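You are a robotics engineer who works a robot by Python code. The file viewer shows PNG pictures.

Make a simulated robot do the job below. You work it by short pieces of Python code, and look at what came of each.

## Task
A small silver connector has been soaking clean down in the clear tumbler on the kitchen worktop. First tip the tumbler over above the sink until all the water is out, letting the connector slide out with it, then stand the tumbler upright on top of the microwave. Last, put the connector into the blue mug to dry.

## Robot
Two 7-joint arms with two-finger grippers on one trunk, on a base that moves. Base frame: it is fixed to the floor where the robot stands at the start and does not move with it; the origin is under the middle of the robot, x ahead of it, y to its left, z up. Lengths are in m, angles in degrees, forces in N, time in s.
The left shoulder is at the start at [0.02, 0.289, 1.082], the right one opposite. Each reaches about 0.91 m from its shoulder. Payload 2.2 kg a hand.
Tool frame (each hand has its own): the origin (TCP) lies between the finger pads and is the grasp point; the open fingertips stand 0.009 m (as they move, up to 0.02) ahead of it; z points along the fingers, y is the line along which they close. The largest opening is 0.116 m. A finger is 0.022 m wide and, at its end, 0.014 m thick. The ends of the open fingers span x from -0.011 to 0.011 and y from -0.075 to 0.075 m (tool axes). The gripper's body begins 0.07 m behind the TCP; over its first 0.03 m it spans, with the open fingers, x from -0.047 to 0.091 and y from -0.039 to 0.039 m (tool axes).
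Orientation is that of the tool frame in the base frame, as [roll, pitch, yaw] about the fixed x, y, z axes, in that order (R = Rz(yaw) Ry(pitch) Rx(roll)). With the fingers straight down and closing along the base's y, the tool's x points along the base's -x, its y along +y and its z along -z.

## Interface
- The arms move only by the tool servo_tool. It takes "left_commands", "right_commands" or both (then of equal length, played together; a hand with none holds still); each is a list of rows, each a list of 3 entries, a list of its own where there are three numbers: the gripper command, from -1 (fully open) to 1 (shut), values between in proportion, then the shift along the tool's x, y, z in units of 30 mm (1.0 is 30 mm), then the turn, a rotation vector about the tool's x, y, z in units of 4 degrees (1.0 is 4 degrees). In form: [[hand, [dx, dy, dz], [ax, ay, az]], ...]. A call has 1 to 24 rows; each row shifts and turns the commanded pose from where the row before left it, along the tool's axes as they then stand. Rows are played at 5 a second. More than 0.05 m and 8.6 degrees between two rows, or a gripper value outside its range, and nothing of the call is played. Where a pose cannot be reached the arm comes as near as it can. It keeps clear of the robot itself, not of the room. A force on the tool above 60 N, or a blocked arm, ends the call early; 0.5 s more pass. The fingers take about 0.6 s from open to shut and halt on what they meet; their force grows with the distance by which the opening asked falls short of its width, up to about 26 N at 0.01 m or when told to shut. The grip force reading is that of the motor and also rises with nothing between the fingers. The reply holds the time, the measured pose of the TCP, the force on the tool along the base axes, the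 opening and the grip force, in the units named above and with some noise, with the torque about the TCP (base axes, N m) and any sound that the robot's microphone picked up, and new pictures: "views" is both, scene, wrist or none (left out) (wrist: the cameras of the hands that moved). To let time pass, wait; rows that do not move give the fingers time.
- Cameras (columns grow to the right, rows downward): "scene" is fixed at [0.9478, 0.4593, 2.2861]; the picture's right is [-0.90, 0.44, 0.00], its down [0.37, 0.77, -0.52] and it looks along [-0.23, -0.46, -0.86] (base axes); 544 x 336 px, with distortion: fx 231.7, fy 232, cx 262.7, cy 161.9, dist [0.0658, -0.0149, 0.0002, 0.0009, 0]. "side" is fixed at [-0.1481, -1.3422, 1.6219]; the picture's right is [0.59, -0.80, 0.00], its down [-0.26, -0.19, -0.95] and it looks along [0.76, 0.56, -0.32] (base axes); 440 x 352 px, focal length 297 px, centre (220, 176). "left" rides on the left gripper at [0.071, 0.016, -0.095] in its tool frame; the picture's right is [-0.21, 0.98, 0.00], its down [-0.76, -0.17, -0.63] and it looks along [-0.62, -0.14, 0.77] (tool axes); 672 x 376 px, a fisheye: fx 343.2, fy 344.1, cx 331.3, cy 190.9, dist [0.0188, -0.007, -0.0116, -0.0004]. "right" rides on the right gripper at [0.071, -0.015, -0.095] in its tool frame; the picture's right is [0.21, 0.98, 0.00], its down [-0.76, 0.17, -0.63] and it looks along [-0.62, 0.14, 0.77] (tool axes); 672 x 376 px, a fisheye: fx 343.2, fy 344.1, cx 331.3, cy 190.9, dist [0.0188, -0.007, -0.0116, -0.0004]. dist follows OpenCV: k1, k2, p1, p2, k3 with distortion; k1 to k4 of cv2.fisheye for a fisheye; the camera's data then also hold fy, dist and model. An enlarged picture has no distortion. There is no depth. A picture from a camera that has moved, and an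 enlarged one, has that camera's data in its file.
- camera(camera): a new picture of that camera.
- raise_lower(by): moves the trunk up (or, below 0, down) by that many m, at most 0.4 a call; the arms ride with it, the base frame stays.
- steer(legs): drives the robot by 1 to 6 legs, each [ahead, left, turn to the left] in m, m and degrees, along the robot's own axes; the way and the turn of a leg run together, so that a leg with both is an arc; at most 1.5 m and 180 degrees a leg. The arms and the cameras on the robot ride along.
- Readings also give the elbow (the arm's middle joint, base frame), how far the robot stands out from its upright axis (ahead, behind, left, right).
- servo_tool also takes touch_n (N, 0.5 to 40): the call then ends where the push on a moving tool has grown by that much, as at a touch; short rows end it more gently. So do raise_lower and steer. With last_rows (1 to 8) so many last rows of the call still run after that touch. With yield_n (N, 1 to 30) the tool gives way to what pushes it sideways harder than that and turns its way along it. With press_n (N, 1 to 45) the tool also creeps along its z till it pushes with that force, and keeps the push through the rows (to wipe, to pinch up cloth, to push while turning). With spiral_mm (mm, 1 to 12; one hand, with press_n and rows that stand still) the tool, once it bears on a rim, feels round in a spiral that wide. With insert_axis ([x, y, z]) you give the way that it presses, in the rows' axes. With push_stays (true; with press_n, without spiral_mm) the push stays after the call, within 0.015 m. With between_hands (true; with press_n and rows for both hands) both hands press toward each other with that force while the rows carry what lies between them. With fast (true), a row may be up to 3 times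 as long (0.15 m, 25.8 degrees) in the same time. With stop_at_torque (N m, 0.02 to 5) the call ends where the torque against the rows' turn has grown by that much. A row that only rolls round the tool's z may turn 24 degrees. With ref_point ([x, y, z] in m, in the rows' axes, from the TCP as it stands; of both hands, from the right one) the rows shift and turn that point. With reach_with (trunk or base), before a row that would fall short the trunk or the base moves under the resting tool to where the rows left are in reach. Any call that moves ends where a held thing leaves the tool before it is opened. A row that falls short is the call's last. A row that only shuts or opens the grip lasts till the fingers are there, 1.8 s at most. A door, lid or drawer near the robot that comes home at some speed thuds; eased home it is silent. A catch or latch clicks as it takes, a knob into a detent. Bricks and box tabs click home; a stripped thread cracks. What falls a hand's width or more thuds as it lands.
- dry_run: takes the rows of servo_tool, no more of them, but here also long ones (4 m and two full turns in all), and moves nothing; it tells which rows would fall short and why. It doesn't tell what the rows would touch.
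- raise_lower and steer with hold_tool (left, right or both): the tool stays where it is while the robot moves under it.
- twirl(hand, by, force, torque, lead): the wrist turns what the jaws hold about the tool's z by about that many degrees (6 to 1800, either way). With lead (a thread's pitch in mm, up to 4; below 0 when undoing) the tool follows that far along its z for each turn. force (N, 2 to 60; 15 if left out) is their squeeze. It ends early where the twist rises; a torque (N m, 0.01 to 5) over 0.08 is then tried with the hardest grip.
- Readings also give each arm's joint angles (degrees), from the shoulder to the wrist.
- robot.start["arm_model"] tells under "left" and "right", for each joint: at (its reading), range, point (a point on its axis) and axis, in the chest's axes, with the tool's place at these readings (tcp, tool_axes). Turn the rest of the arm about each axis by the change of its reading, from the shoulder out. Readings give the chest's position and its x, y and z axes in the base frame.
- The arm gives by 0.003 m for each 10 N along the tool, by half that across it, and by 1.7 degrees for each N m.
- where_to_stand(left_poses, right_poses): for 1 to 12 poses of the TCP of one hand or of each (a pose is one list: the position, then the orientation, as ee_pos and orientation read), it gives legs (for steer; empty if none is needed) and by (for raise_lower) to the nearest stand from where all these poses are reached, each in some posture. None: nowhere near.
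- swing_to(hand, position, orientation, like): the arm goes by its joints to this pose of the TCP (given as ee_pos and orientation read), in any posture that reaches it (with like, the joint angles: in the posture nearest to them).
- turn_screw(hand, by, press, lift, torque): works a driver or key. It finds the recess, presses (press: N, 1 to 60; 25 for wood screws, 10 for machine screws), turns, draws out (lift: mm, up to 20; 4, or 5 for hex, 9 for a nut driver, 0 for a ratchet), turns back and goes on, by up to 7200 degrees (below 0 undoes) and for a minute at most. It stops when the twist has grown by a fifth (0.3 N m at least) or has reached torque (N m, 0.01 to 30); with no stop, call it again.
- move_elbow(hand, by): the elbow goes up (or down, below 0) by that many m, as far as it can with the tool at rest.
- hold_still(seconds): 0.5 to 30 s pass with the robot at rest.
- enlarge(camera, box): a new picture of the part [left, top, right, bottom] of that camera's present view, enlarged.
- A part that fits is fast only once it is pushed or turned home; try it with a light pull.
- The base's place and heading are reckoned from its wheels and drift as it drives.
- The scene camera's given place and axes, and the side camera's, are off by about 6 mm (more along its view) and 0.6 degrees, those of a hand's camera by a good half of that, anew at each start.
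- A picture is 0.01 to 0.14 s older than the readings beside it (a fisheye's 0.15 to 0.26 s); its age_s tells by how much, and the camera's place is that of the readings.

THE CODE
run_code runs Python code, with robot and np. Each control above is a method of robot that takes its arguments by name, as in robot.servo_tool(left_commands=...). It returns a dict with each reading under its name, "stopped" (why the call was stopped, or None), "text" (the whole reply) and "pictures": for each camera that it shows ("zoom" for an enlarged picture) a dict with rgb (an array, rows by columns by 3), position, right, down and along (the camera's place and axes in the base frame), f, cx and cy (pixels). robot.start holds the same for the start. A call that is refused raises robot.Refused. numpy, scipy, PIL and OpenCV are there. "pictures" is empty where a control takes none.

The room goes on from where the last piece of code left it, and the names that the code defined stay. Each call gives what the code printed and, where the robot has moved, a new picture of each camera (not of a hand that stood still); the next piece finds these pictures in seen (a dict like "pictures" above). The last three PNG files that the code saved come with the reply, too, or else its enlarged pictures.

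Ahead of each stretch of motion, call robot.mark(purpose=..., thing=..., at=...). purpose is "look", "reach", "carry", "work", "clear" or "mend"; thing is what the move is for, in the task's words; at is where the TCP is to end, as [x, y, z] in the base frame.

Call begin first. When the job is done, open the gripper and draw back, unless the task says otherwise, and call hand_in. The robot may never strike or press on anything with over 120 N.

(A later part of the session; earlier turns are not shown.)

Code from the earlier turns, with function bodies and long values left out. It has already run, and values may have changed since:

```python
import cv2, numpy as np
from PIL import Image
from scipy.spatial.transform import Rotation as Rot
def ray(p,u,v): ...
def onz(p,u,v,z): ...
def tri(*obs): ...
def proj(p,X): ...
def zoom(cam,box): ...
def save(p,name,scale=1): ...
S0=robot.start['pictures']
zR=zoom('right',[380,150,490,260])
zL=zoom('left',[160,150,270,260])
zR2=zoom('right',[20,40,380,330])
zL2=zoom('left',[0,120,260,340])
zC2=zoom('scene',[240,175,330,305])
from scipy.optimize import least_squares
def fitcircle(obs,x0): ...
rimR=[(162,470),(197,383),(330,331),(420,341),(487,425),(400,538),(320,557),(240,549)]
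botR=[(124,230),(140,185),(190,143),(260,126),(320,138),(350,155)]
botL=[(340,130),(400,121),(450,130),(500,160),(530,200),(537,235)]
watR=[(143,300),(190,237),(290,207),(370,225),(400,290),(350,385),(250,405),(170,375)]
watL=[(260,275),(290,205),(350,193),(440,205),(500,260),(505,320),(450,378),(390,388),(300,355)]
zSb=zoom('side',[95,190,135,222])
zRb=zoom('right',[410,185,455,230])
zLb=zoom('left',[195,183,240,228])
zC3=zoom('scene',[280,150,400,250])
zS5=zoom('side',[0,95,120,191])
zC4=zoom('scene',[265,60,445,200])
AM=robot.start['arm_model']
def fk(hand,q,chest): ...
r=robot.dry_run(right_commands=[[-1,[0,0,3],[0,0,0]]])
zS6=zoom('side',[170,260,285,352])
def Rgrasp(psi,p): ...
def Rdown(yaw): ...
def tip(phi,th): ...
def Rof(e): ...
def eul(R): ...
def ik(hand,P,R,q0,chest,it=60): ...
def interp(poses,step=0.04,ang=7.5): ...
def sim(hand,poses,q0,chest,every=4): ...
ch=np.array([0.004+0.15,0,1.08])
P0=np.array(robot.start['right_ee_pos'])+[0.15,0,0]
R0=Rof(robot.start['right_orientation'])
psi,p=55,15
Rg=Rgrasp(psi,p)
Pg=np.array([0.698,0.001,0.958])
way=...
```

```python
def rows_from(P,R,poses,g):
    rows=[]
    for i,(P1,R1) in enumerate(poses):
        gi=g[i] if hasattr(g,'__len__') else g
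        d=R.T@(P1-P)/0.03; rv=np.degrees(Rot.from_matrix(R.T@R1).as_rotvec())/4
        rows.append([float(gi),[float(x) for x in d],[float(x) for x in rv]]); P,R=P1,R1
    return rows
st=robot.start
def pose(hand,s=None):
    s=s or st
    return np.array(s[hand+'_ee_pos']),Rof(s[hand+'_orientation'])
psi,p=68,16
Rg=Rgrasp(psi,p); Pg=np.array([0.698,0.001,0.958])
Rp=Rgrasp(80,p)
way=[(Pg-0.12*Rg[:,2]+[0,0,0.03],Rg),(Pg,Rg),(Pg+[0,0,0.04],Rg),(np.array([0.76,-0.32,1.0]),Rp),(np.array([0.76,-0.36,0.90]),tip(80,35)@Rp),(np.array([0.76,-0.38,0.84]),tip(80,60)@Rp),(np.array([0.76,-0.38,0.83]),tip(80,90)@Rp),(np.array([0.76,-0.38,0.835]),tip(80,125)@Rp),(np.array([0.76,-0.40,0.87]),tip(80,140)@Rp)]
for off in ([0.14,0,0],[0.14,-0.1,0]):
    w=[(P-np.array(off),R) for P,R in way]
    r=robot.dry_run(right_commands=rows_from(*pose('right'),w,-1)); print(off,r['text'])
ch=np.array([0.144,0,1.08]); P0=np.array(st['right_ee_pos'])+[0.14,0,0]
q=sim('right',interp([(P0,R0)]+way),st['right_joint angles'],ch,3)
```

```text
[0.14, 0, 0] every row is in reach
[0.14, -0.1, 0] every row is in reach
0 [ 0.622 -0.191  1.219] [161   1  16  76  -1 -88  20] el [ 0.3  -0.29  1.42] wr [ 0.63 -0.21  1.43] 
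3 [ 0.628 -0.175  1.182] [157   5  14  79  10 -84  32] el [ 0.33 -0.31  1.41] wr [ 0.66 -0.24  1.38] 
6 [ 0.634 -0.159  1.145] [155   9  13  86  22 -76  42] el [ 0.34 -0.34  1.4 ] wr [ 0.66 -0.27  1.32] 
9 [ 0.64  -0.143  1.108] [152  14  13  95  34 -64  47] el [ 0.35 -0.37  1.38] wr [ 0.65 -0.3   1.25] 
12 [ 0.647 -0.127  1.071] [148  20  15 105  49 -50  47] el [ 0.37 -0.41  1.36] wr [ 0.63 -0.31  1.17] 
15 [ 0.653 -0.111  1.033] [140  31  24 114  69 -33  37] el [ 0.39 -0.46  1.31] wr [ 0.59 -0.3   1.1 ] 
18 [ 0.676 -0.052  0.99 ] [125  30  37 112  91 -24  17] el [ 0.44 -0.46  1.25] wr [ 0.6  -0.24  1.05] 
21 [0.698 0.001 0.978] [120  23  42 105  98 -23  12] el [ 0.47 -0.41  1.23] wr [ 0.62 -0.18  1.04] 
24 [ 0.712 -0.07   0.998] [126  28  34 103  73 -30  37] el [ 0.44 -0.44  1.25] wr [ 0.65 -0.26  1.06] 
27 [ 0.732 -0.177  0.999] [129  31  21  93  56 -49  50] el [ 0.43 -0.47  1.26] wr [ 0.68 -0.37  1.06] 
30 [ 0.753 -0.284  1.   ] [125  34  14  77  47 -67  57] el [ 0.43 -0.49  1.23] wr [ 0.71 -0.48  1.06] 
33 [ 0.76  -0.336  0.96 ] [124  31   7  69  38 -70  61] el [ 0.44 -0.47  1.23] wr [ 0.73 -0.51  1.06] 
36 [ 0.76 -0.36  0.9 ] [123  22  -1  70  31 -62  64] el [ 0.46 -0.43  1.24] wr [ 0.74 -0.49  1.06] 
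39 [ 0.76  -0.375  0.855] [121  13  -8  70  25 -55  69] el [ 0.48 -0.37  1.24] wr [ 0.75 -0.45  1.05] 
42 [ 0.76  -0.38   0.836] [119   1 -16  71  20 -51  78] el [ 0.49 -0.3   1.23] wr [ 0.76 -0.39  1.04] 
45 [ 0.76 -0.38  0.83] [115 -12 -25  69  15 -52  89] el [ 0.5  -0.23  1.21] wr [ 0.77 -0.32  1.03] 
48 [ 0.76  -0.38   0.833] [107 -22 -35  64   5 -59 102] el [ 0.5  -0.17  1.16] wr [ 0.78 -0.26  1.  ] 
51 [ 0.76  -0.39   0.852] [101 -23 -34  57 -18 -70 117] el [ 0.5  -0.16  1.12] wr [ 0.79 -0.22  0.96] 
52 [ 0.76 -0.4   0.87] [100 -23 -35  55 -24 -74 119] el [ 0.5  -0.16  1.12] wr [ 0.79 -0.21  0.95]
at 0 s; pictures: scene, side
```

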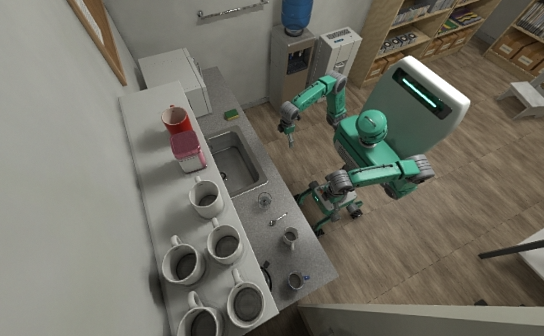

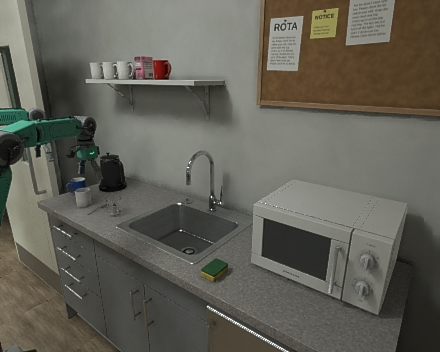

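```python
from scipy.interpolate import PchipInterpolator
from scipy.spatial.transform import RotationSpline, Slerp
def path(way,step=0.035,ang=7.0,ease=2,smooth=True):
    """flowing path through waypoints, eased at both ends"""
    Ps=np.array([w[0] for w in way],float); Rs=Rot.from_matrix(np.array([w[1] for w in way]))
    d=[max(np.linalg.norm(Ps[i+1]-Ps[i])/step,np.degrees((Rs[i].inv()*Rs[i+1]).magnitude())/ang,1e-3) for i in range(len(way)-1)]
    s=np.r_[0,np.cumsum(d)]
    n=int(np.ceil(s[-1]))+ease
    v=np.minimum(1,np.minimum((np.arange(n)+1)/(ease+1),(n-np.arange(n))/(ease+1))); u=np.cumsum(v); u=np.minimum(u/u[-1]*s[-1],s[-1])
    Pi=PchipInterpolator(s,Ps)(u) if smooth and len(way)>2 else np.stack([np.interp(u,s,Ps[:,k]) for k in range(3)],1)
    Ri=Slerp(s,Rs)(u).as_matrix()
    return list(zip(Pi,Ri))
def brief(r,hands=('right',)):
    print('t',r.get('time'),'stopped:',r['stopped'])
    for h in hands:
        print(h,r[h+'_ee_pos'],r[h+'_orientation'],'F',r[h+'_force'],'M',r[h+'_moment'],'w',r[h+'_width'],'ff',r[h+'_finger_force'],'q',r[h+'_joint angles'],'el',r[h+'_elbow'])
    print('base',r['robot x, y, heading'],'chest',r['chest position'])
    known=('time','left_','right_','trunk travel','robot x','stands out','chest')
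    extra=[l for l in r['text'].split('\n') if l and not l.startswith(known)]
    if extra: print('  !',extra)
def play(hand,poses,g,**kw):
    global st
    rows=rows_from(*pose(hand),poses,g)
    for i in range(0,len(rows),24):
        r=robot.servo_tool(**{hand+'_commands':rows[i:i+24]},**kw); st=r
        if r['stopped']: break
    return r
psi,p=78,16
Rg=Rgrasp(psi,p); Pg=np.array([0.698,0.001,0.958])
Ppre=Pg-0.115*Rg[:,2]+[0,0,0.005]
robot.mark(purpose='reach',thing='clear tumbler',at=Pg.tolist())
st=robot.steer(legs=[[0.14,0,0]]); brief(st,('left','right'))
ps=path([pose('right'),(Ppre,Rg)],ang=7.5); print(len(ps))
d=robot.dry_run(right_commands=rows_from(*pose('right'),ps,-1)); print(d['text'])
if 'every row is in reach' in d['text'] and not st['stopped']:
    r=play('right',ps,-1); brief(r)
```

```text
t 1.9 stopped: None
left [0.6264, 0.223, 1.2385] [-180.0, -0.1, 180.0] F [1.0, 0.1, 0.2] M [-0.01, 0.01, -0.02] w 0.1146 ff 0.1 q [163.4, 3.2, 15.5, 75.5, -7.4, -89.2, 14.1] el [0.2943, 0.2998, 1.4217]
right [0.6213, -0.1972, 1.2311] [-180.0, 0.0, -180.0] F [-0.8, -0.1, -0.1] M [-0.03, -0.01, -0.03] w 0.1144 ff 0.1 q [163.9, 1.0, 16.5, 76.9, -5.5, -87.8, 15.9] el [0.2923, -0.2858, 1.4237]
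base [0.1424, 0.002, -0.1] chest [0.1452, -0.0002, 1.0804]
18
every row is in reach
t 6.5 stopped: None
right [0.6729, -0.1069, 0.996] [-179.9, -73.9, 77.9] F [1.2, 0.3, 0.0] M [-0.02, -0.02, -0.07] w 0.1144 ff 0.1 q [132.1, 28.6, 23.8, 107.2, 65.6, -41.4, 39.2] el [0.4213, -0.4496, 1.2784]
base [0.1424, 0.002, -0.1] chest [0.147, -0.0014, 1.0811]
  ! ["right joints allow a turn about the tool's z of: [140.0, -310.0]"]
at 7 s; pictures: scene, right, left, side
```

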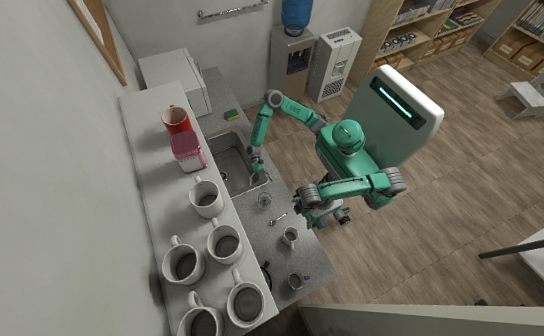

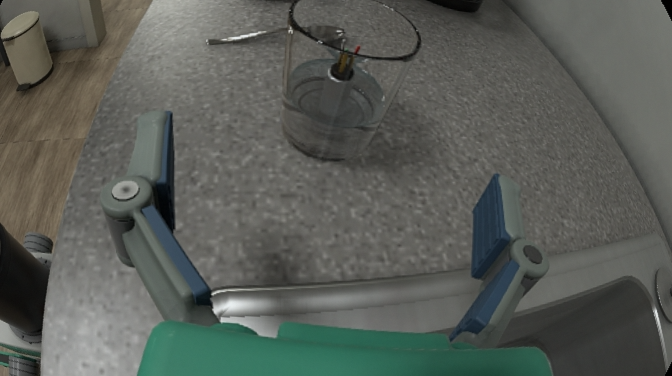

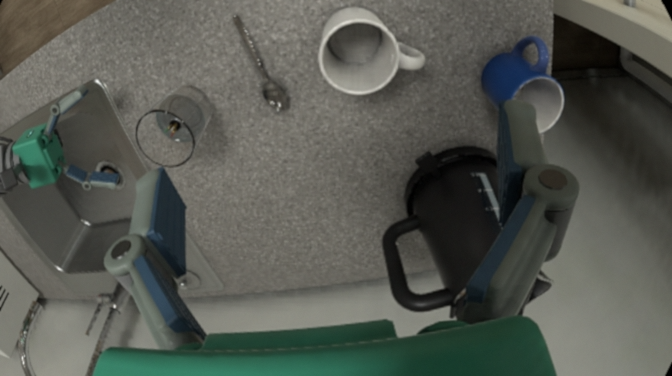

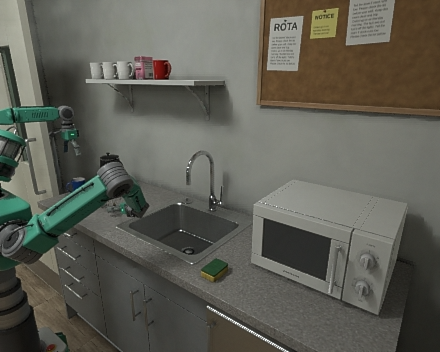

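```python
def circ(c,r,z,n=72):
    a=np.linspace(0,2*np.pi,n,endpoint=False); return np.stack([c[0]+r*np.cos(a),c[1]+r*np.sin(a),np.full(n,z)],1)
def over(p,sets,name,scale=1):
    im=np.ascontiguousarray(np.asarray(p['rgb']).astype(np.uint8)).copy()
    if scale!=1: im=cv2.resize(im,None,fx=scale,fy=scale,interpolation=cv2.INTER_CUBIC)
    cols=[(255,0,0),(0,255,0),(0,128,255),(255,255,0),(255,0,255)]
    for k,X in enumerate(sets):
        for u,v in proj(p,X):
            if abs(u)<5000 and abs(v)<5000: cv2.circle(im,(int(round((u+.5)*scale-.5)),int(round((v+.5)*scale-.5))),1,cols[k%5],-1)
    Image.fromarray(im).save(name)
zR5=zoom('right',[260,0,440,180]); zL5=zoom('left',[120,75,225,180]); zL6=zoom('left',[470,25,580,140])
sets=[circ((0.697,0.0006),0.0401,1.0022),circ((0.6987,0.0009),0.0341,0.9105)]
over(zR5,sets,'a.png'); over(zL5,sets,'b.png'); over(zL6,[circ((0.7547,0.4468),0.04,0.9975)],'c.png')
S1=dict(seen)
```

```text
at 7 s; pictures: a.png, b.png, c.png
```

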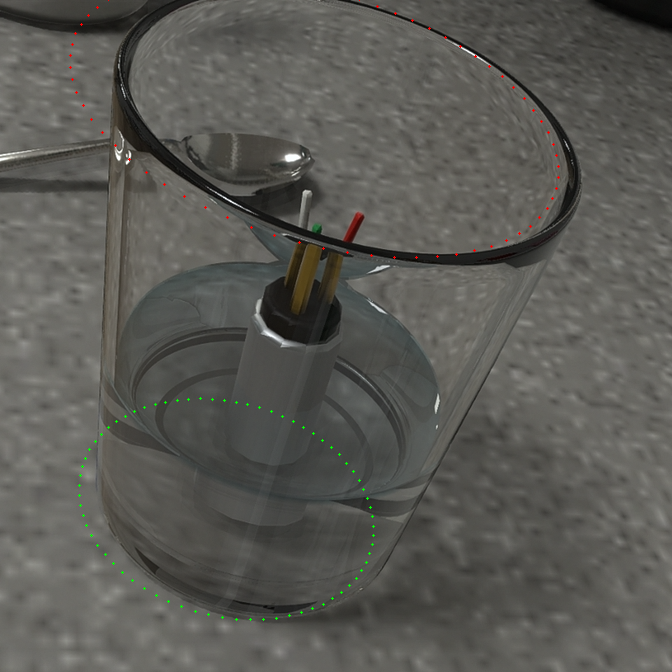

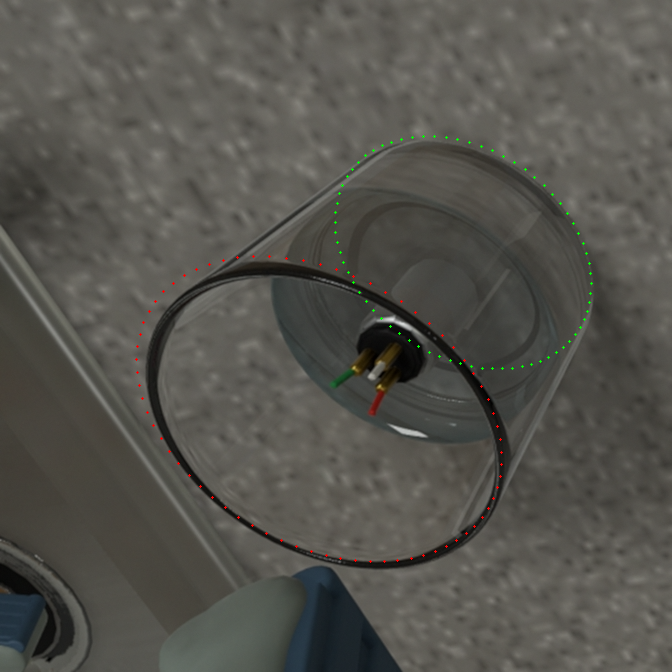

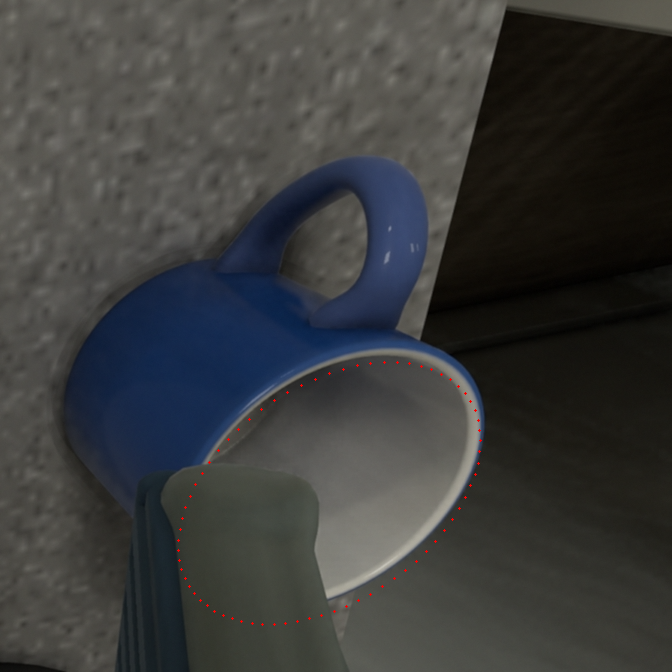

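```python
rimR5=[(115,80),(135,25),(135,137),(200,190),(300,237),(400,260),(480,263),(555,240),(580,175),(545,100),(480,50),(400,8)]
rimL5=[(148,375),(175,303),(270,263),(350,280),(440,340),(508,460),(470,540),(380,568),(280,545),(190,480)]
print(fitcircle([(zR5,rimR5),(zL5,rimL5)],[0.7,0,1.0,0.04]))
print(fitcircle([(zR5,rimR5),(zR,rimR)],[0.7,0,1.0,0.04]))
botR5=[(102,515),(130,560),(190,602),(260,617),(330,614),(375,590)]
botL5=[(345,175),(390,147),(440,140),(500,160),(560,205),(591,290)]
print(fitcircle([(zR5,botR5),(zL5,botL5)],[0.7,0,0.91,0.034]))
print('red',tri((zR5,360,214),(zL5,372,413)),'white',tri((zR5,307,192),(zL5,372,379)))
# connector size
for nm,pt in [('body top L',(254,318)),('body top R',(341,330))]: print(nm,onz(zR5,*pt,0.957))
print('body top',tri((zR5,297,320),(zL5,392,346)))
```

```text
(array([0.7013, 0.0006, 1.0019, 0.04  ]), np.float64(0.003007437803147342))
(array([0.7016, 0.0011, 1.0014, 0.0399]), np.float64(0.00313598321078222))
(array([0.702 , 0.0004, 0.9148, 0.0367]), np.float64(0.0021655286588123795))
red (array([ 0.7073, -0.0004,  0.9838]), [0.0012, 0.0012]) white (array([0.6986, 0.0046, 0.9839]), [0.001, 0.001])
body top L [0.6956 0.005  0.957 ]
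body top R [0.7132 0.0036 0.957 ]
body top (array([ 0.7009, -0.0007,  0.9611]), [0.0015, 0.0015])
at 7 s; pictures: none, as the robot has not moved
```

```python
Ct=np.array([0.7015,0.0007])
Pg=np.array([Ct[0],Ct[1],0.957])+0.002*Rg[:,2]
robot.mark(purpose='reach',thing='clear tumbler',at=Pg.tolist())
ps=path([pose('right'),(Pg,Rg)],step=0.025,ease=2)
g=[-1]*len(ps)
ps+= [(Pg,Rg)]*2; g+=[-0.5,1]
r=play('right',ps,g); brief(r)
```

```text
t 9.7 stopped: None
right [0.7031, 0.0043, 0.9549] [-179.6, -74.2, 77.8] F [0.2, 1.6, 2.4] M [-0.07, -0.07, 0.04] w 0.0752 ff 25.1 q [119.3, 17.5, 35.4, 97.3, 75.5, -34.6, 33.1] el [0.4833, -0.3803, 1.2338]
base [0.1424, 0.002, -0.1] chest [0.1481, 0.0004, 1.0811]
  ! ["right joints allow a turn about the tool's z of: [140.0, -310.0]"]
at 10 s; pictures: scene, right, side
```

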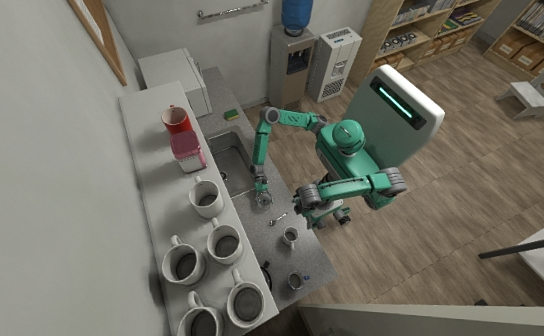

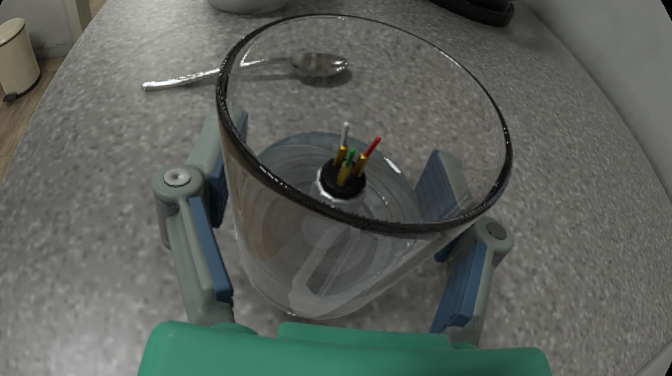

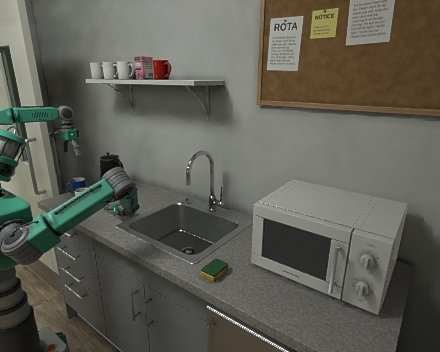

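```python
Pgr,Rgr=pose('right'); hold_pic=seen['right']
tum_w=np.vstack([circ(Ct+[0.001,0.001],0.035,0.909,16),circ(Ct+[0.001,0.001],0.040,1.002,16)])
tum_t=(tum_w-Pgr)@Rgr; u_t=Rgr.T@np.array([0,0,1.])
def box(x,y,z): return np.array([[a,b,c] for a in x for b in y for c in z])
body_t=np.vstack([box((-0.047,0.04),(-0.039,0.039),(-0.07,-0.10,-0.13)),box((0.05,0.10),(-0.04,0.04),(-0.075,-0.125)),box((-0.011,0.011),(-0.07,0.07),(0.018,-0.03)),box((-0.04,0.04),(-0.04,0.04),(-0.16,))])
def clear_env(X):
    X=np.atleast_2d(X)
    dx=np.minimum(X[:,0]-0.655,1.005-X[:,0]); dy=np.minimum(X[:,1]+0.61,-0.165-X[:,1]); dw=np.minimum(dx,dy)
    up=X[:,2]-0.912
    d=np.where(dw>0,np.where(up>0,np.hypot(dw,up),np.minimum(dw,X[:,2]-0.735)),up)
    d=np.where(X[:,0]<0.52,np.hypot(0.52-X[:,0],np.maximum(up,0)),d)
    return d
tap=np.array([[0.874,-0.394,z] for z in np.linspace(1.11,1.2,8)]+[[0.967-0.093*np.cos(a),-0.394,1.2+0.093*np.sin(a)] for a in np.linspace(0,np.pi,16)]+[[1.06,-0.394,z] for z in np.linspace(0.91,1.2,12)])
def dtap(X): return np.linalg.norm(np.atleast_2d(X)[:,None]-tap[None],axis=2).min()-0.012
def check(hand,ps,held=None,every=2):
    q=np.array(st[hand+'_joint angles']); ch=np.array(st['chest position'])
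    for i,(P,R) in enumerate(ps):
        q,e=ik(hand,P,R,q,ch)
        if i%every and i!=len(ps)-1: continue
        pts=fk(hand,q,ch)[2]; B=P+body_t@R.T; arm=np.linspace(pts[3],pts[5],12)
        print(i,np.round(P,3),np.round(q).astype(int),'held %.3f'%(clear_env(P+held@R.T).min() if held is not None else 9),'body %.3f arm %.3f tap %.3f %.3f'%(clear_env(B).min(),clear_env(arm).min()-0.06,dtap(B),dtap(arm)-0.06),'ERR' if e>0.002 else '')
Rp=Rg
def TP(th): return tip(78,th)@Rp
A=lambda *a: np.array(a,float)
way1=[pose('right'),(A(0.705,-0.01,0.995),Rp),(A(0.725,-0.14,1.0),Rp),(A(0.755,-0.30,0.975),TP(8)),(A(0.76,-0.365,0.89),TP(32)),(A(0.76,-0.375,0.85),TP(48))]
ps1=path(way1,step=0.028,ang=5,ease=3); print(len(ps1))
way2=[way1[-1],(A(0.76,-0.38,0.828),TP(75)),(A(0.76,-0.38,0.825),TP(100)),(A(0.76,-0.38,0.835),TP(125))]
ps2=path(way2,step=0.02,ang=3.5,ease=2); print(len(ps2))
check('right',ps1+ps2,tum_t)
```

```text
24
24
0 [0.703 0.003 0.963] [120  17  35  97  75 -35  34] held 0.005 body 0.025 arm 0.048 tap 0.291 0.228 
2 [ 0.705 -0.009  0.995] [124  18  33  98  73 -36  39] held 0.037 body 0.057 arm 0.080 tap 0.276 0.217 
4 [ 0.711 -0.051  0.998] [126  21  29  98  68 -40  42] held 0.040 body 0.060 arm 0.084 tap 0.238 0.186 
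6 [ 0.72  -0.111  1.   ] [128  25  23  96  62 -47  46] held 0.042 body 0.063 arm 0.087 tap 0.187 0.148 
8 [ 0.73  -0.167  0.999] [129  27  18  92  57 -53  50] held 0.040 body 0.066 arm 0.093 tap 0.146 0.122 
10 [ 0.742 -0.225  0.993] [129  29  13  87  52 -59  54] held 0.045 body 0.068 arm 0.098 tap 0.115 0.108 
12 [ 0.752 -0.277  0.982] [128  30   9  80  48 -64  56] held 0.065 body 0.062 arm 0.100 tap 0.093 0.111 
14 [ 0.756 -0.315  0.966] [127  29   5  76  44 -67  58] held 0.065 body 0.050 arm 0.105 tap 0.080 0.119 
16 [ 0.759 -0.345  0.93 ] [125  27   1  73  40 -65  59] held 0.065 body 0.037 arm 0.101 tap 0.075 0.122 
18 [ 0.76  -0.364  0.892] [123  23  -3  71  37 -62  60] held 0.065 body 0.031 arm 0.093 tap 0.085 0.119 
20 [ 0.76  -0.372  0.866] [122  19  -6  71  34 -58  62] held 0.064 body 0.031 arm 0.092 tap 0.102 0.107 
22 [ 0.76  -0.375  0.853] [121  15  -8  72  32 -56  64] held 0.063 body 0.032 arm 0.091 tap 0.117 0.097 
24 [ 0.76  -0.375  0.849] [121  14  -9  72  32 -55  65] held 0.060 body 0.032 arm 0.092 tap 0.118 0.093 
26 [ 0.76  -0.377  0.842] [120  10 -12  72  30 -53  68] held 0.055 body 0.032 arm 0.096 tap 0.118 0.083 
28 [ 0.76  -0.379  0.835] [120   5 -15  72  28 -52  72] held 0.051 body 0.033 arm 0.099 tap 0.121 0.073 
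30 [ 0.76 -0.38  0.83] [119   1 -18  72  26 -51  75] held 0.049 body 0.034 arm 0.101 tap 0.127 0.067 
32 [ 0.76  -0.38   0.828] [117  -4 -21  71  24 -51  80] held 0.051 body 0.034 arm 0.103 tap 0.137 0.065 
34 [ 0.76  -0.38   0.827] [116  -9 -25  71  22 -51  84] held 0.055 body 0.034 arm 0.102 tap 0.131 0.069 
36 [ 0.76  -0.38   0.826] [113 -13 -28  69  19 -53  88] held 0.054 body 0.033 arm 0.099 tap 0.129 0.078 
38 [ 0.76  -0.38   0.825] [111 -17 -32  68  16 -54  93] held 0.048 body 0.033 arm 0.093 tap 0.132 0.092 
40 [ 0.76  -0.38   0.825] [108 -20 -35  66  12 -57  98] held 0.043 body 0.033 arm 0.084 tap 0.139 0.109 
42 [ 0.76  -0.38   0.827] [106 -22 -37  63   7 -59 103] held 0.041 body 0.032 arm 0.063 tap 0.148 0.128 
44 [ 0.76  -0.38   0.831] [104 -23 -36  61  -1 -63 109] held 0.041 body 0.032 arm 0.041 tap 0.159 0.147 
46 [ 0.76  -0.38   0.834] [102 -23 -35  58  -8 -67 113] held 0.043 body 0.032 arm 0.022 tap 0.170 0.163 
47 [ 0.76  -0.38   0.835] [102 -23 -35  58  -9 -67 114] held 0.043 body 0.032 arm 0.019 tap 0.172 0.166
at 10 s; pictures: none, as the robot has not moved
```

```python
way1=[pose('right'),(A(0.705,-0.005,0.995),Rp),(A(0.727,-0.14,1.0),Rp),(A(0.76,-0.30,0.975),TP(8)),(A(0.768,-0.368,0.89),TP(32)),(A(0.77,-0.382,0.85),TP(46))]
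ps1=path(way1,step=0.028,ang=5,ease=3); print(len(ps1))
d=robot.dry_run(right_commands=rows_from(*pose('right'),ps1[:24],1)); print(d['text'])
robot.mark(purpose='carry',thing='clear tumbler',at=way1[-1][0].tolist())
if 'every row is in reach' in d['text']:
    r=play('right',ps1,1); brief(r)
```

```text
23
every row is in reach
t 12.3 stopped: stopped in row 11 (right hand): the held thing left the tool; the commanded pose is now the measured one
right [0.7328, -0.1812, 1.0016] [-179.8, -72.0, 77.5] F [-0.6, 1.1, -1.0] M [-0.02, 0.0, 0.01] w 0.0 ff 20.9 q [131.1, 27.3, 16.3, 92.0, 56.1, -53.6, 51.3] el [0.4266, -0.4468, 1.2723]
base [0.1424, 0.0021, -0.1] chest [0.1466, -0.0007, 1.0812]
  ! ["right joints allow a turn about the tool's z of: [130.0, -300.0]", 'stopped in row 11 (right hand): the held thing left the tool; the commanded pose is now the measured one']
at 12 s; pictures: scene, right, side
```

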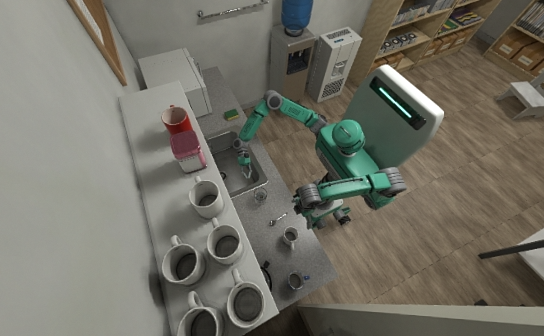

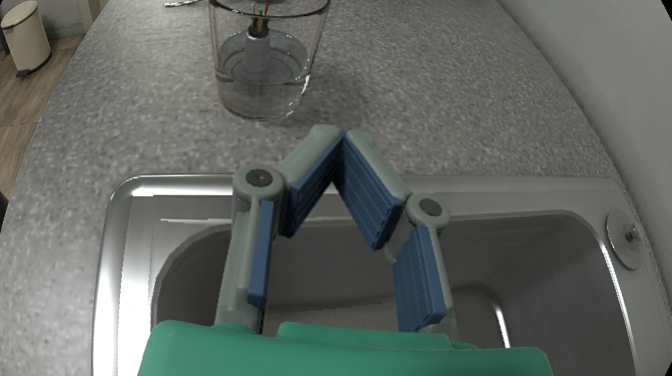

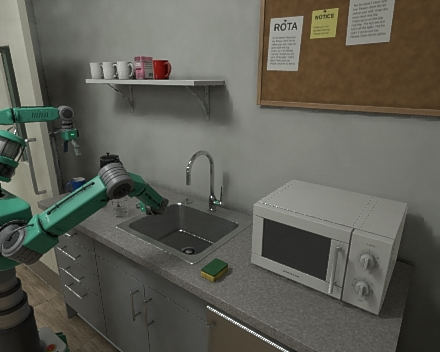

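```python
S2=dict(seen)
c=robot.camera(camera='right'); print(c['text']); save(c['pictures']['right'],'a.png',1.6)
save(hold_pic,'b.png',1.6)
zS7=zoom('side',[95,175,175,239]); save(zS7,'c.png',2)
```

```text
taken
at 12 s; pictures: a.png, b.png, c.png
```

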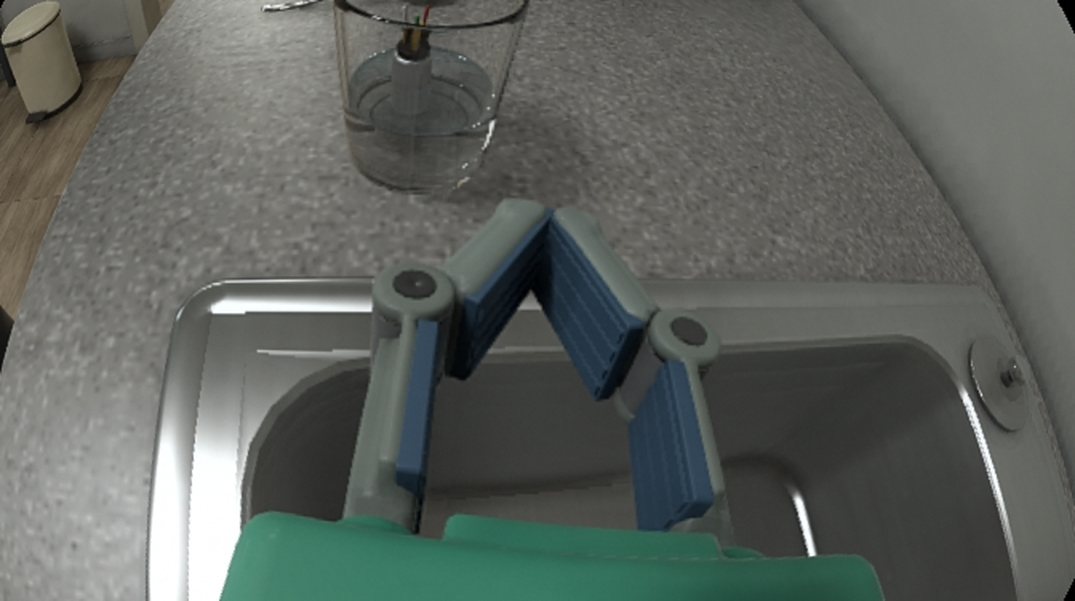

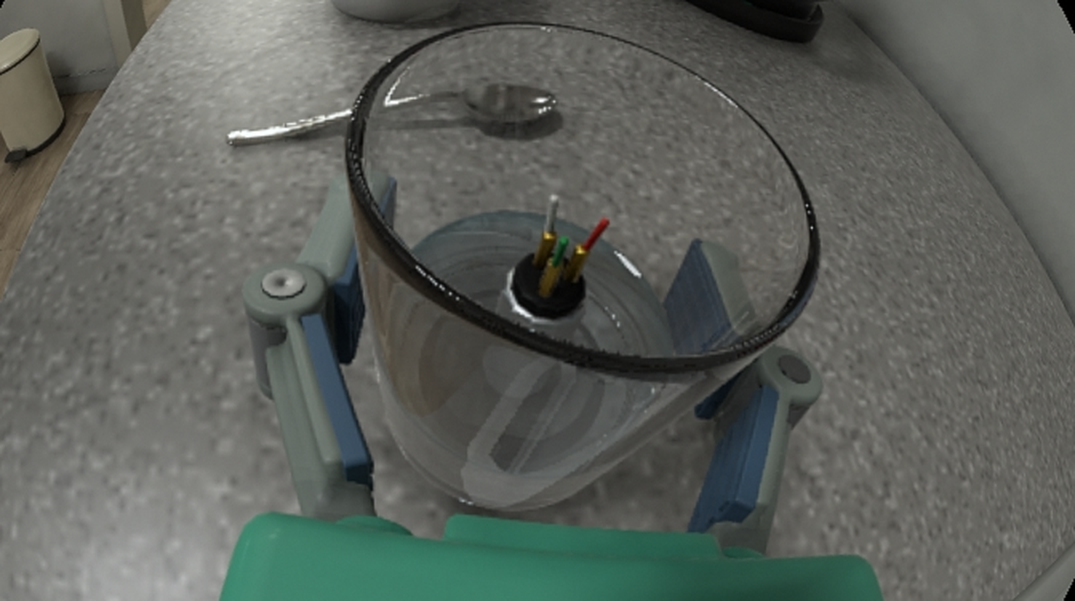

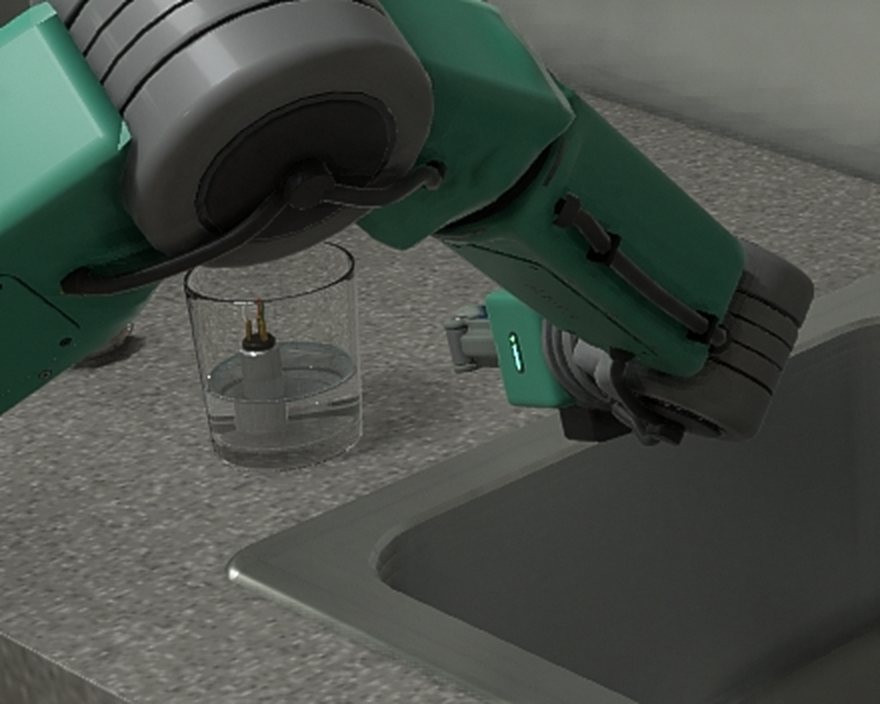

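```python
zR6=zoom('right',[195,0,345,150]); zL7=zoom('left',[90,70,230,210]); zL8=zoom('left',[0,110,130,240])
```

```text
at 12 s; pictures: 043_zoom.png, 044_zoom.png, 045_zoom.png
```

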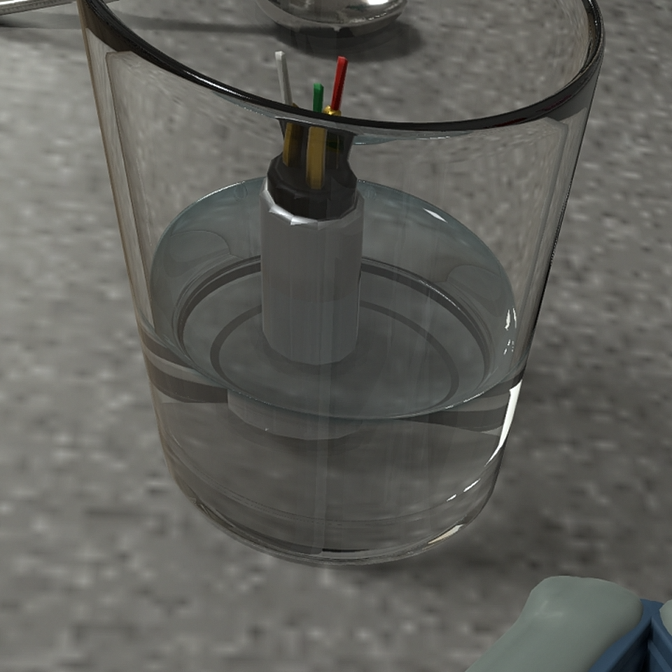

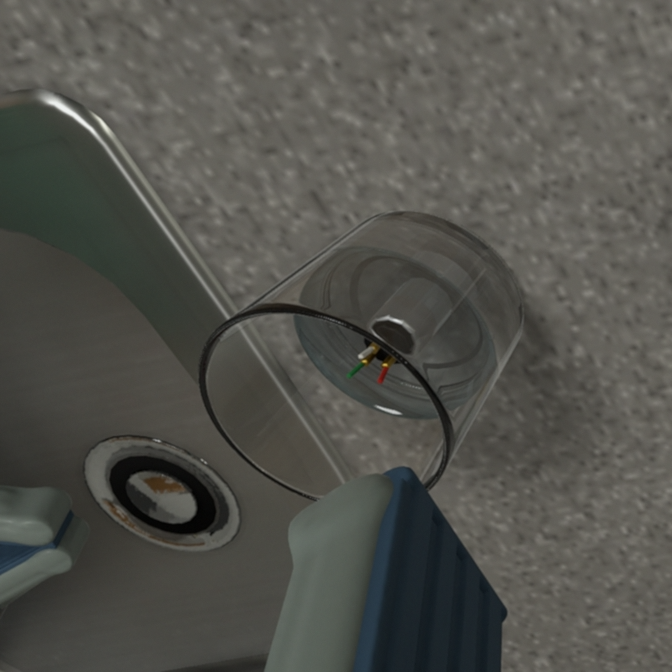

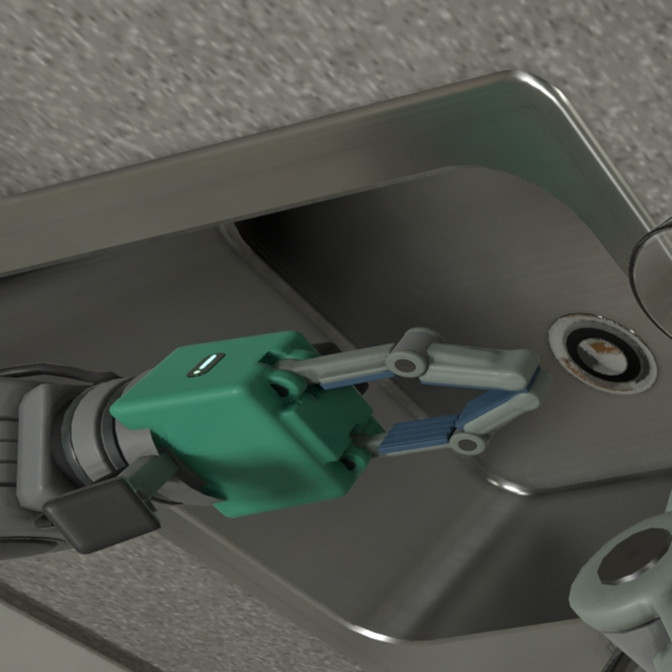

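```python
camT=dict(S0['right']); camT.update(position=A(0.071,-0.015,-0.095),right=A(0.2141,0.9768,0),down=A(-0.7574,0.1664,-0.6314),along=A(-0.617,0.1346,0.7755))
def onx(p,u,v,x):
    o,d=ray(p,u,v); return o+d*(x-o[0])/d[0]
for nm,kn,tp in [('open',[(125,190),(533,255)],[(172,112),(497,174),(508,241)]),('hold',[(177,177),(496,230)],[(247,112),(437,150)]),('shut',[(259,178),(430,207)],[(345,131),(300,189),(400,205)])]:
    print(nm,'knuckles',[onx(camT,*k,0.014) for k in kn],'pad top',[onx(camT,*k,0.010) for k in tp])
print('open lower corners',[onx(camT,*k,-0.010) for k in [(174,230),(474,208),(473,277)]])
print('hold lower corners',[onx(camT,*k,-0.010) for k in [(219,227),(415,193),(436,259)]])
print('shut lower corners',[onx(camT,*k,-0.010) for k in [(290,236),(333,180),(375,249)]])
rimR6=[(85,10),(130,42),(230,88),(350,118),(470,128),(550,110),(603,40)]
rimL7=[(200,380),(225,322),(290,305),(370,335),(430,385),(454,440),(432,487),(300,495),(235,450)]
print(fitcircle([(zR6,rimR6),(zL7,rimL7)],[0.7,0,1.0,0.04]))
botR6=[(185,500),(240,543),(330,564),(420,560),(480,528)]
botL7=[(375,215),(410,210),(460,228),(505,268),(525,310)]
print(fitcircle([(zR6,botR6),(zL7,botL7)],[0.7,0,0.91,0.034]))
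im=Image.fromarray(hold_pic['rgb']).crop((130,70,550,340)).resize((1260,810),Image.LANCZOS); im.save('a.png')
```

```text
open knuckles [array([ 0.014 , -0.0548, -0.0367]), array([ 0.014 ,  0.0591, -0.0374])] pad top [array([ 0.01  , -0.0609,  0.0113]), array([0.01  , 0.0684, 0.0111]), array([ 0.01  ,  0.0557, -0.0283])]
hold knuckles [array([ 0.014 , -0.0434, -0.0284]), array([ 0.014 ,  0.0482, -0.0286])] pad top [array([ 0.01  , -0.0341,  0.0199]), array([0.01  , 0.042 , 0.0193])]
shut knuckles [array([ 0.014 , -0.0222, -0.0231]), array([ 0.014 ,  0.0267, -0.023 ])] pad top [array([0.01  , 0.0036, 0.0188]), array([ 0.01  , -0.0107, -0.0199]), array([ 0.01  ,  0.0192, -0.0195])]
open lower corners [array([-0.01  , -0.0475, -0.0256]), array([-0.01  ,  0.0676,  0.0119]), array([-0.01  ,  0.0536, -0.0276])]
hold lower corners [array([-0.01  , -0.0338, -0.0209]), array([-0.01  ,  0.0389,  0.0149]), array([-0.01  ,  0.0401, -0.0209])]
shut lower corners [array([-0.01  , -0.0109, -0.0196]), array([-0.01  ,  0.0034,  0.0139]), array([-0.01  ,  0.0176, -0.0198])]
(array([ 0.712 , -0.0347,  1.0032,  0.0402]), np.float64(0.003751413503454065))
(array([ 0.7141, -0.0364,  0.9221,  0.0413]), np.float64(0.0037942040908788763))
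at 12 s; pictures: a.png
```

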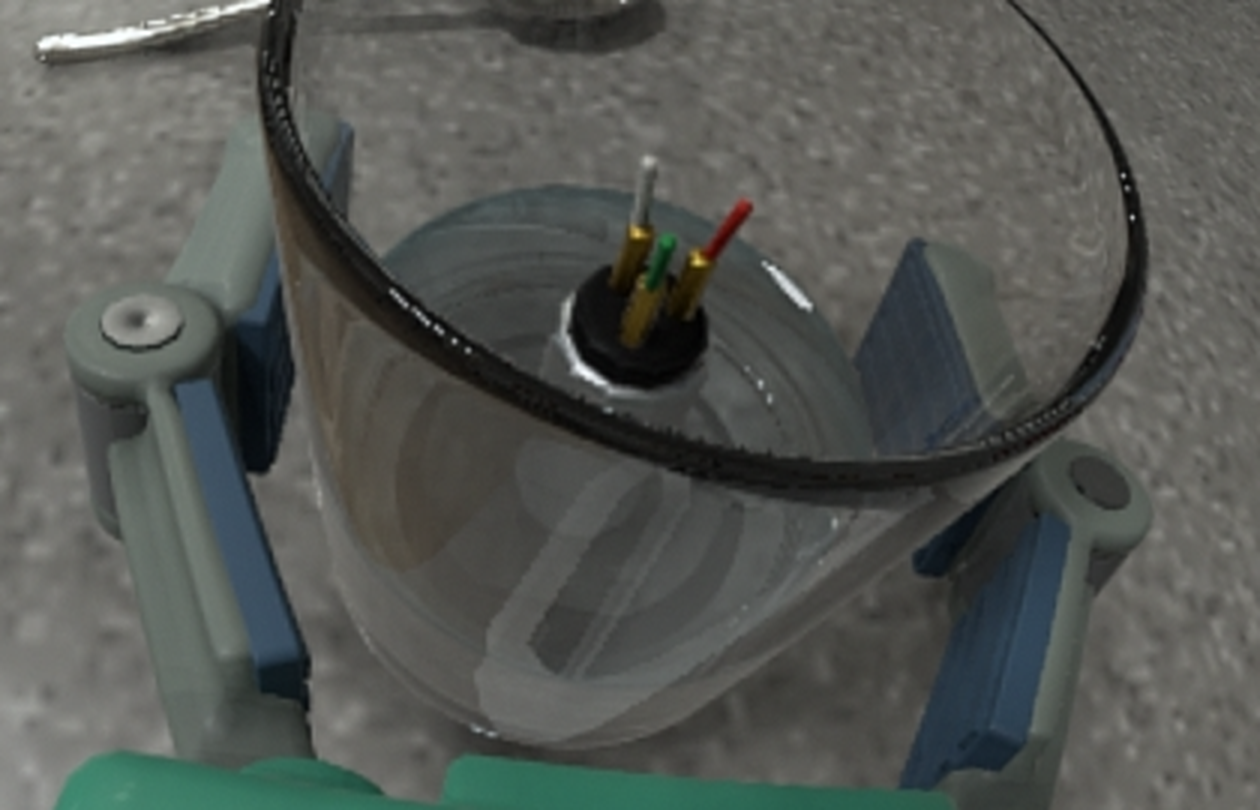

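```python
rimH=[(346/1.6,150/1.6),(370/1.6,75/1.6),(450/1.6,30/1.6),(540/1.6,21/1.6),(650/1.6,52/1.6),(760/1.6,125/1.6),(820/1.6,240/1.6),(790/1.6,325/1.6),(700/1.6,370/1.6),(600/1.6,366/1.6),(480/1.6,325/1.6),(390/1.6,260/1.6)]
def fitr(p,pts,r,x0):
    s=least_squares(lambda q:[np.hypot(*(onz(p,u,v,q[2])[:2]-q[:2]))-r for u,v in pts],x0); return s.x,np.abs(s.fun).max()
c,e=fitr(hold_pic,rimH,0.040,[0.7,0,1.0]); print(c,e,'in tool',Rgr.T@(c-Pgr))
print('now',fitr(zR6,rimR6,0.040,[0.7,0,1.0]),fitr(zL7,rimL7,0.040,[0.7,0,1.0]))
print('before',fitr(zR5,rimR5,0.040,[0.7,0,1.0]),fitr(zL5,rimL5,0.040,[0.7,0,1.0]))
over(zR6,[circ((0.712,-0.035),0.04,1.0025),circ((0.712,-0.035),0.035,0.909),circ((0.712,-0.035),0.0356,0.948)],'a.png')
over(zR5,[circ(Ct,0.04,1.0019),circ(Ct,0.035,0.909),circ(Ct,0.0356,0.948)],'b.png')
```

```text
[0.7046 0.0021 0.9983] 0.0010629838659753088 in tool [ 0.0412  0.0019 -0.0136]
now (array([ 0.7157, -0.0362,  1.004 ]), np.float64(0.0011279474474798629)) (array([ 0.71  , -0.0366,  1.0011]), np.float64(0.0008694491860270007))
before (array([0.7032, 0.0013, 1.0013]), np.float64(0.0016505926019543746)) (array([0.6993, 0.001 , 1.0025]), np.float64(0.0007976770048613926))
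at 12 s; pictures: a.png, b.png
```

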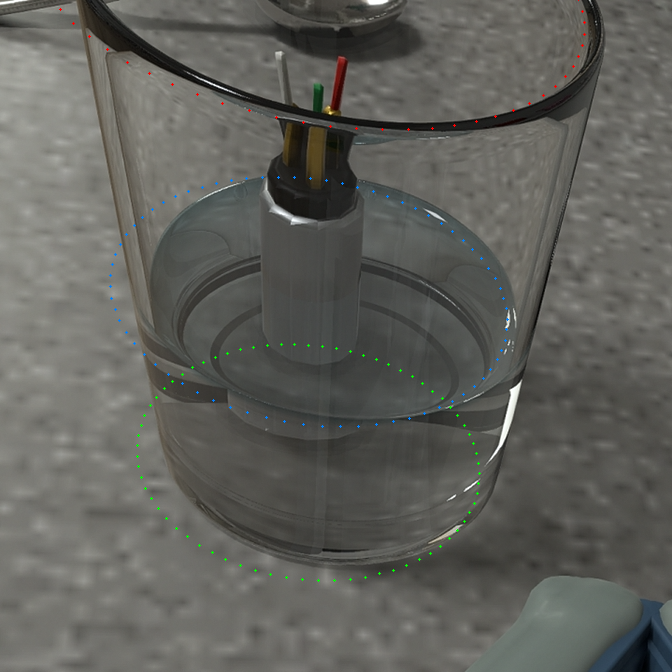

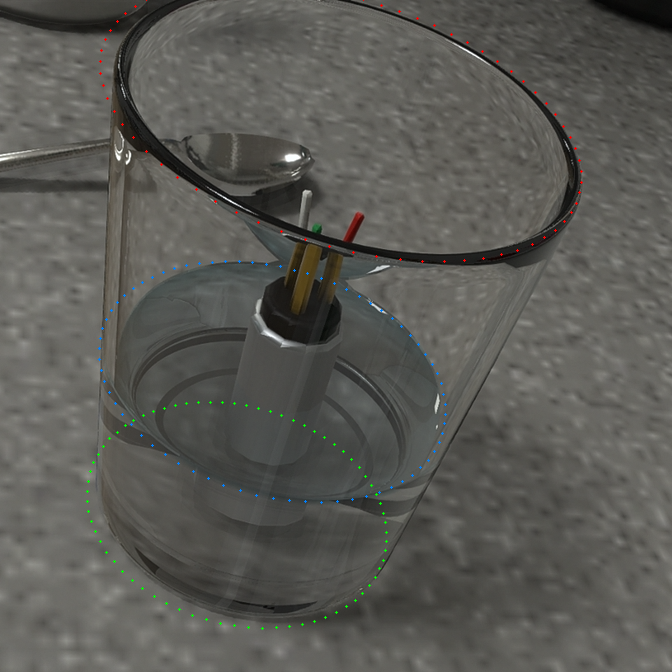

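```python
Ct=np.array([0.7135,-0.036]); psi=84; Rg=Rgrasp(psi,16)
Pg=A(Ct[0],Ct[1],0.955)+0.012*Rg[:,2]
robot.mark(purpose='mend',thing='clear tumbler',at=Pg.tolist())
P0,R0=pose('right')
Pm=Pg-0.09*Rg[:,2]
ps=path([(P0,R0),(Pm,Rg),(Pg,Rg)],step=0.018,ease=2); print(len(ps))
for P,R in ps: print(np.round(P,3),end=' ')
g=[-1]*len(ps)
ps+=[(Pg,Rg)]*2; g+=[-0.5,1]
r=play('right',ps,g); print(); brief(r)
```

```text
12
[ 0.73  -0.176  1.   ] [ 0.724 -0.167  0.996] [ 0.716 -0.152  0.991] [ 0.71  -0.137  0.985] [ 0.706 -0.121  0.98 ] [ 0.706 -0.106  0.975] [ 0.706 -0.09   0.97 ] [ 0.706 -0.074  0.965] [ 0.708 -0.058  0.961] [ 0.71  -0.041  0.956] [ 0.713 -0.03   0.953] [ 0.715 -0.025  0.952] 
t 17.2 stopped: None
right [0.7157, -0.0221, 0.9508] [179.7, -73.9, 84.2] F [0.8, 0.9, -0.1] M [0.11, 0.07, 0.0] w 0.0768 ff 23.2 q [119.4, 16.2, 30.0, 90.8, 64.7, -44.8, 42.6] el [0.4832, -0.3757, 1.2301]
base [0.1424, 0.002, -0.1] chest [0.1474, -0.0009, 1.0795]
  ! ["right joints allow a turn about the tool's z of: [130.0, -300.0]"]
at 17 s; pictures: scene, right, side
```

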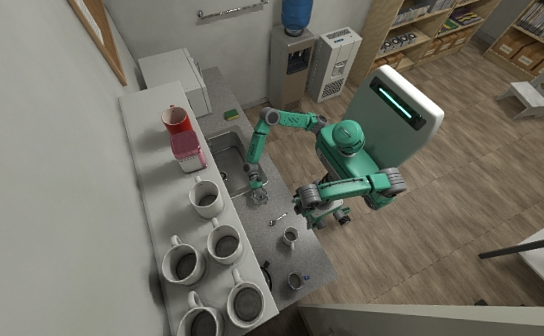

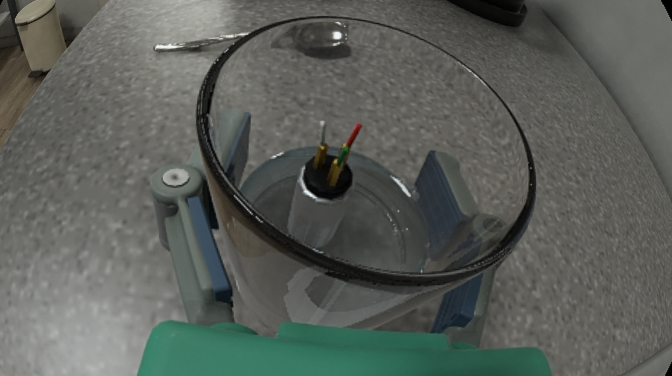

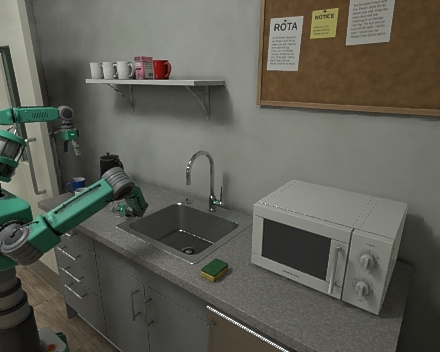

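```python
Pgr,Rgr=pose('right'); hold2=seen['right']
robot.mark(purpose='carry',thing='clear tumbler',at=[0.77,-0.382,0.85])
ps=[(Pgr+A(0,0,dz),Rgr) for dz in (0.003,0.007,0.012,0.015,0.015,0.015,0.015)]
r=play('right',ps,1); brief(r)
c=robot.camera(camera='right')['pictures']['right']
a=hold2['rgb'].astype(float); b=c['rgb'].astype(float)
im=np.stack([a.mean(2),b.mean(2),b.mean(2)],2); save(np.clip(im*1.5,0,255),'a.png',1.6)
zS8=zoom('side',[100,190,150,230]); save(zS8,'b.png',2)
```

```text
t 18.7 stopped: None
right [0.7155, -0.0252, 0.9649] [179.4, -74.0, 84.6] F [0.1, -0.1, -3.6] M [0.08, -0.02, 0.0] w 0.0768 ff 24.2 q [121.2, 16.5, 29.9, 91.5, 64.4, -44.9, 43.9] el [0.4796, -0.3778, 1.2419]
base [0.1424, 0.002, -0.1] chest [0.1477, -0.0011, 1.0795]
  ! ["right joints allow a turn about the tool's z of: [130.0, -300.0]"]
at 19 s; pictures: scene, right, side, a.png, b.png
```

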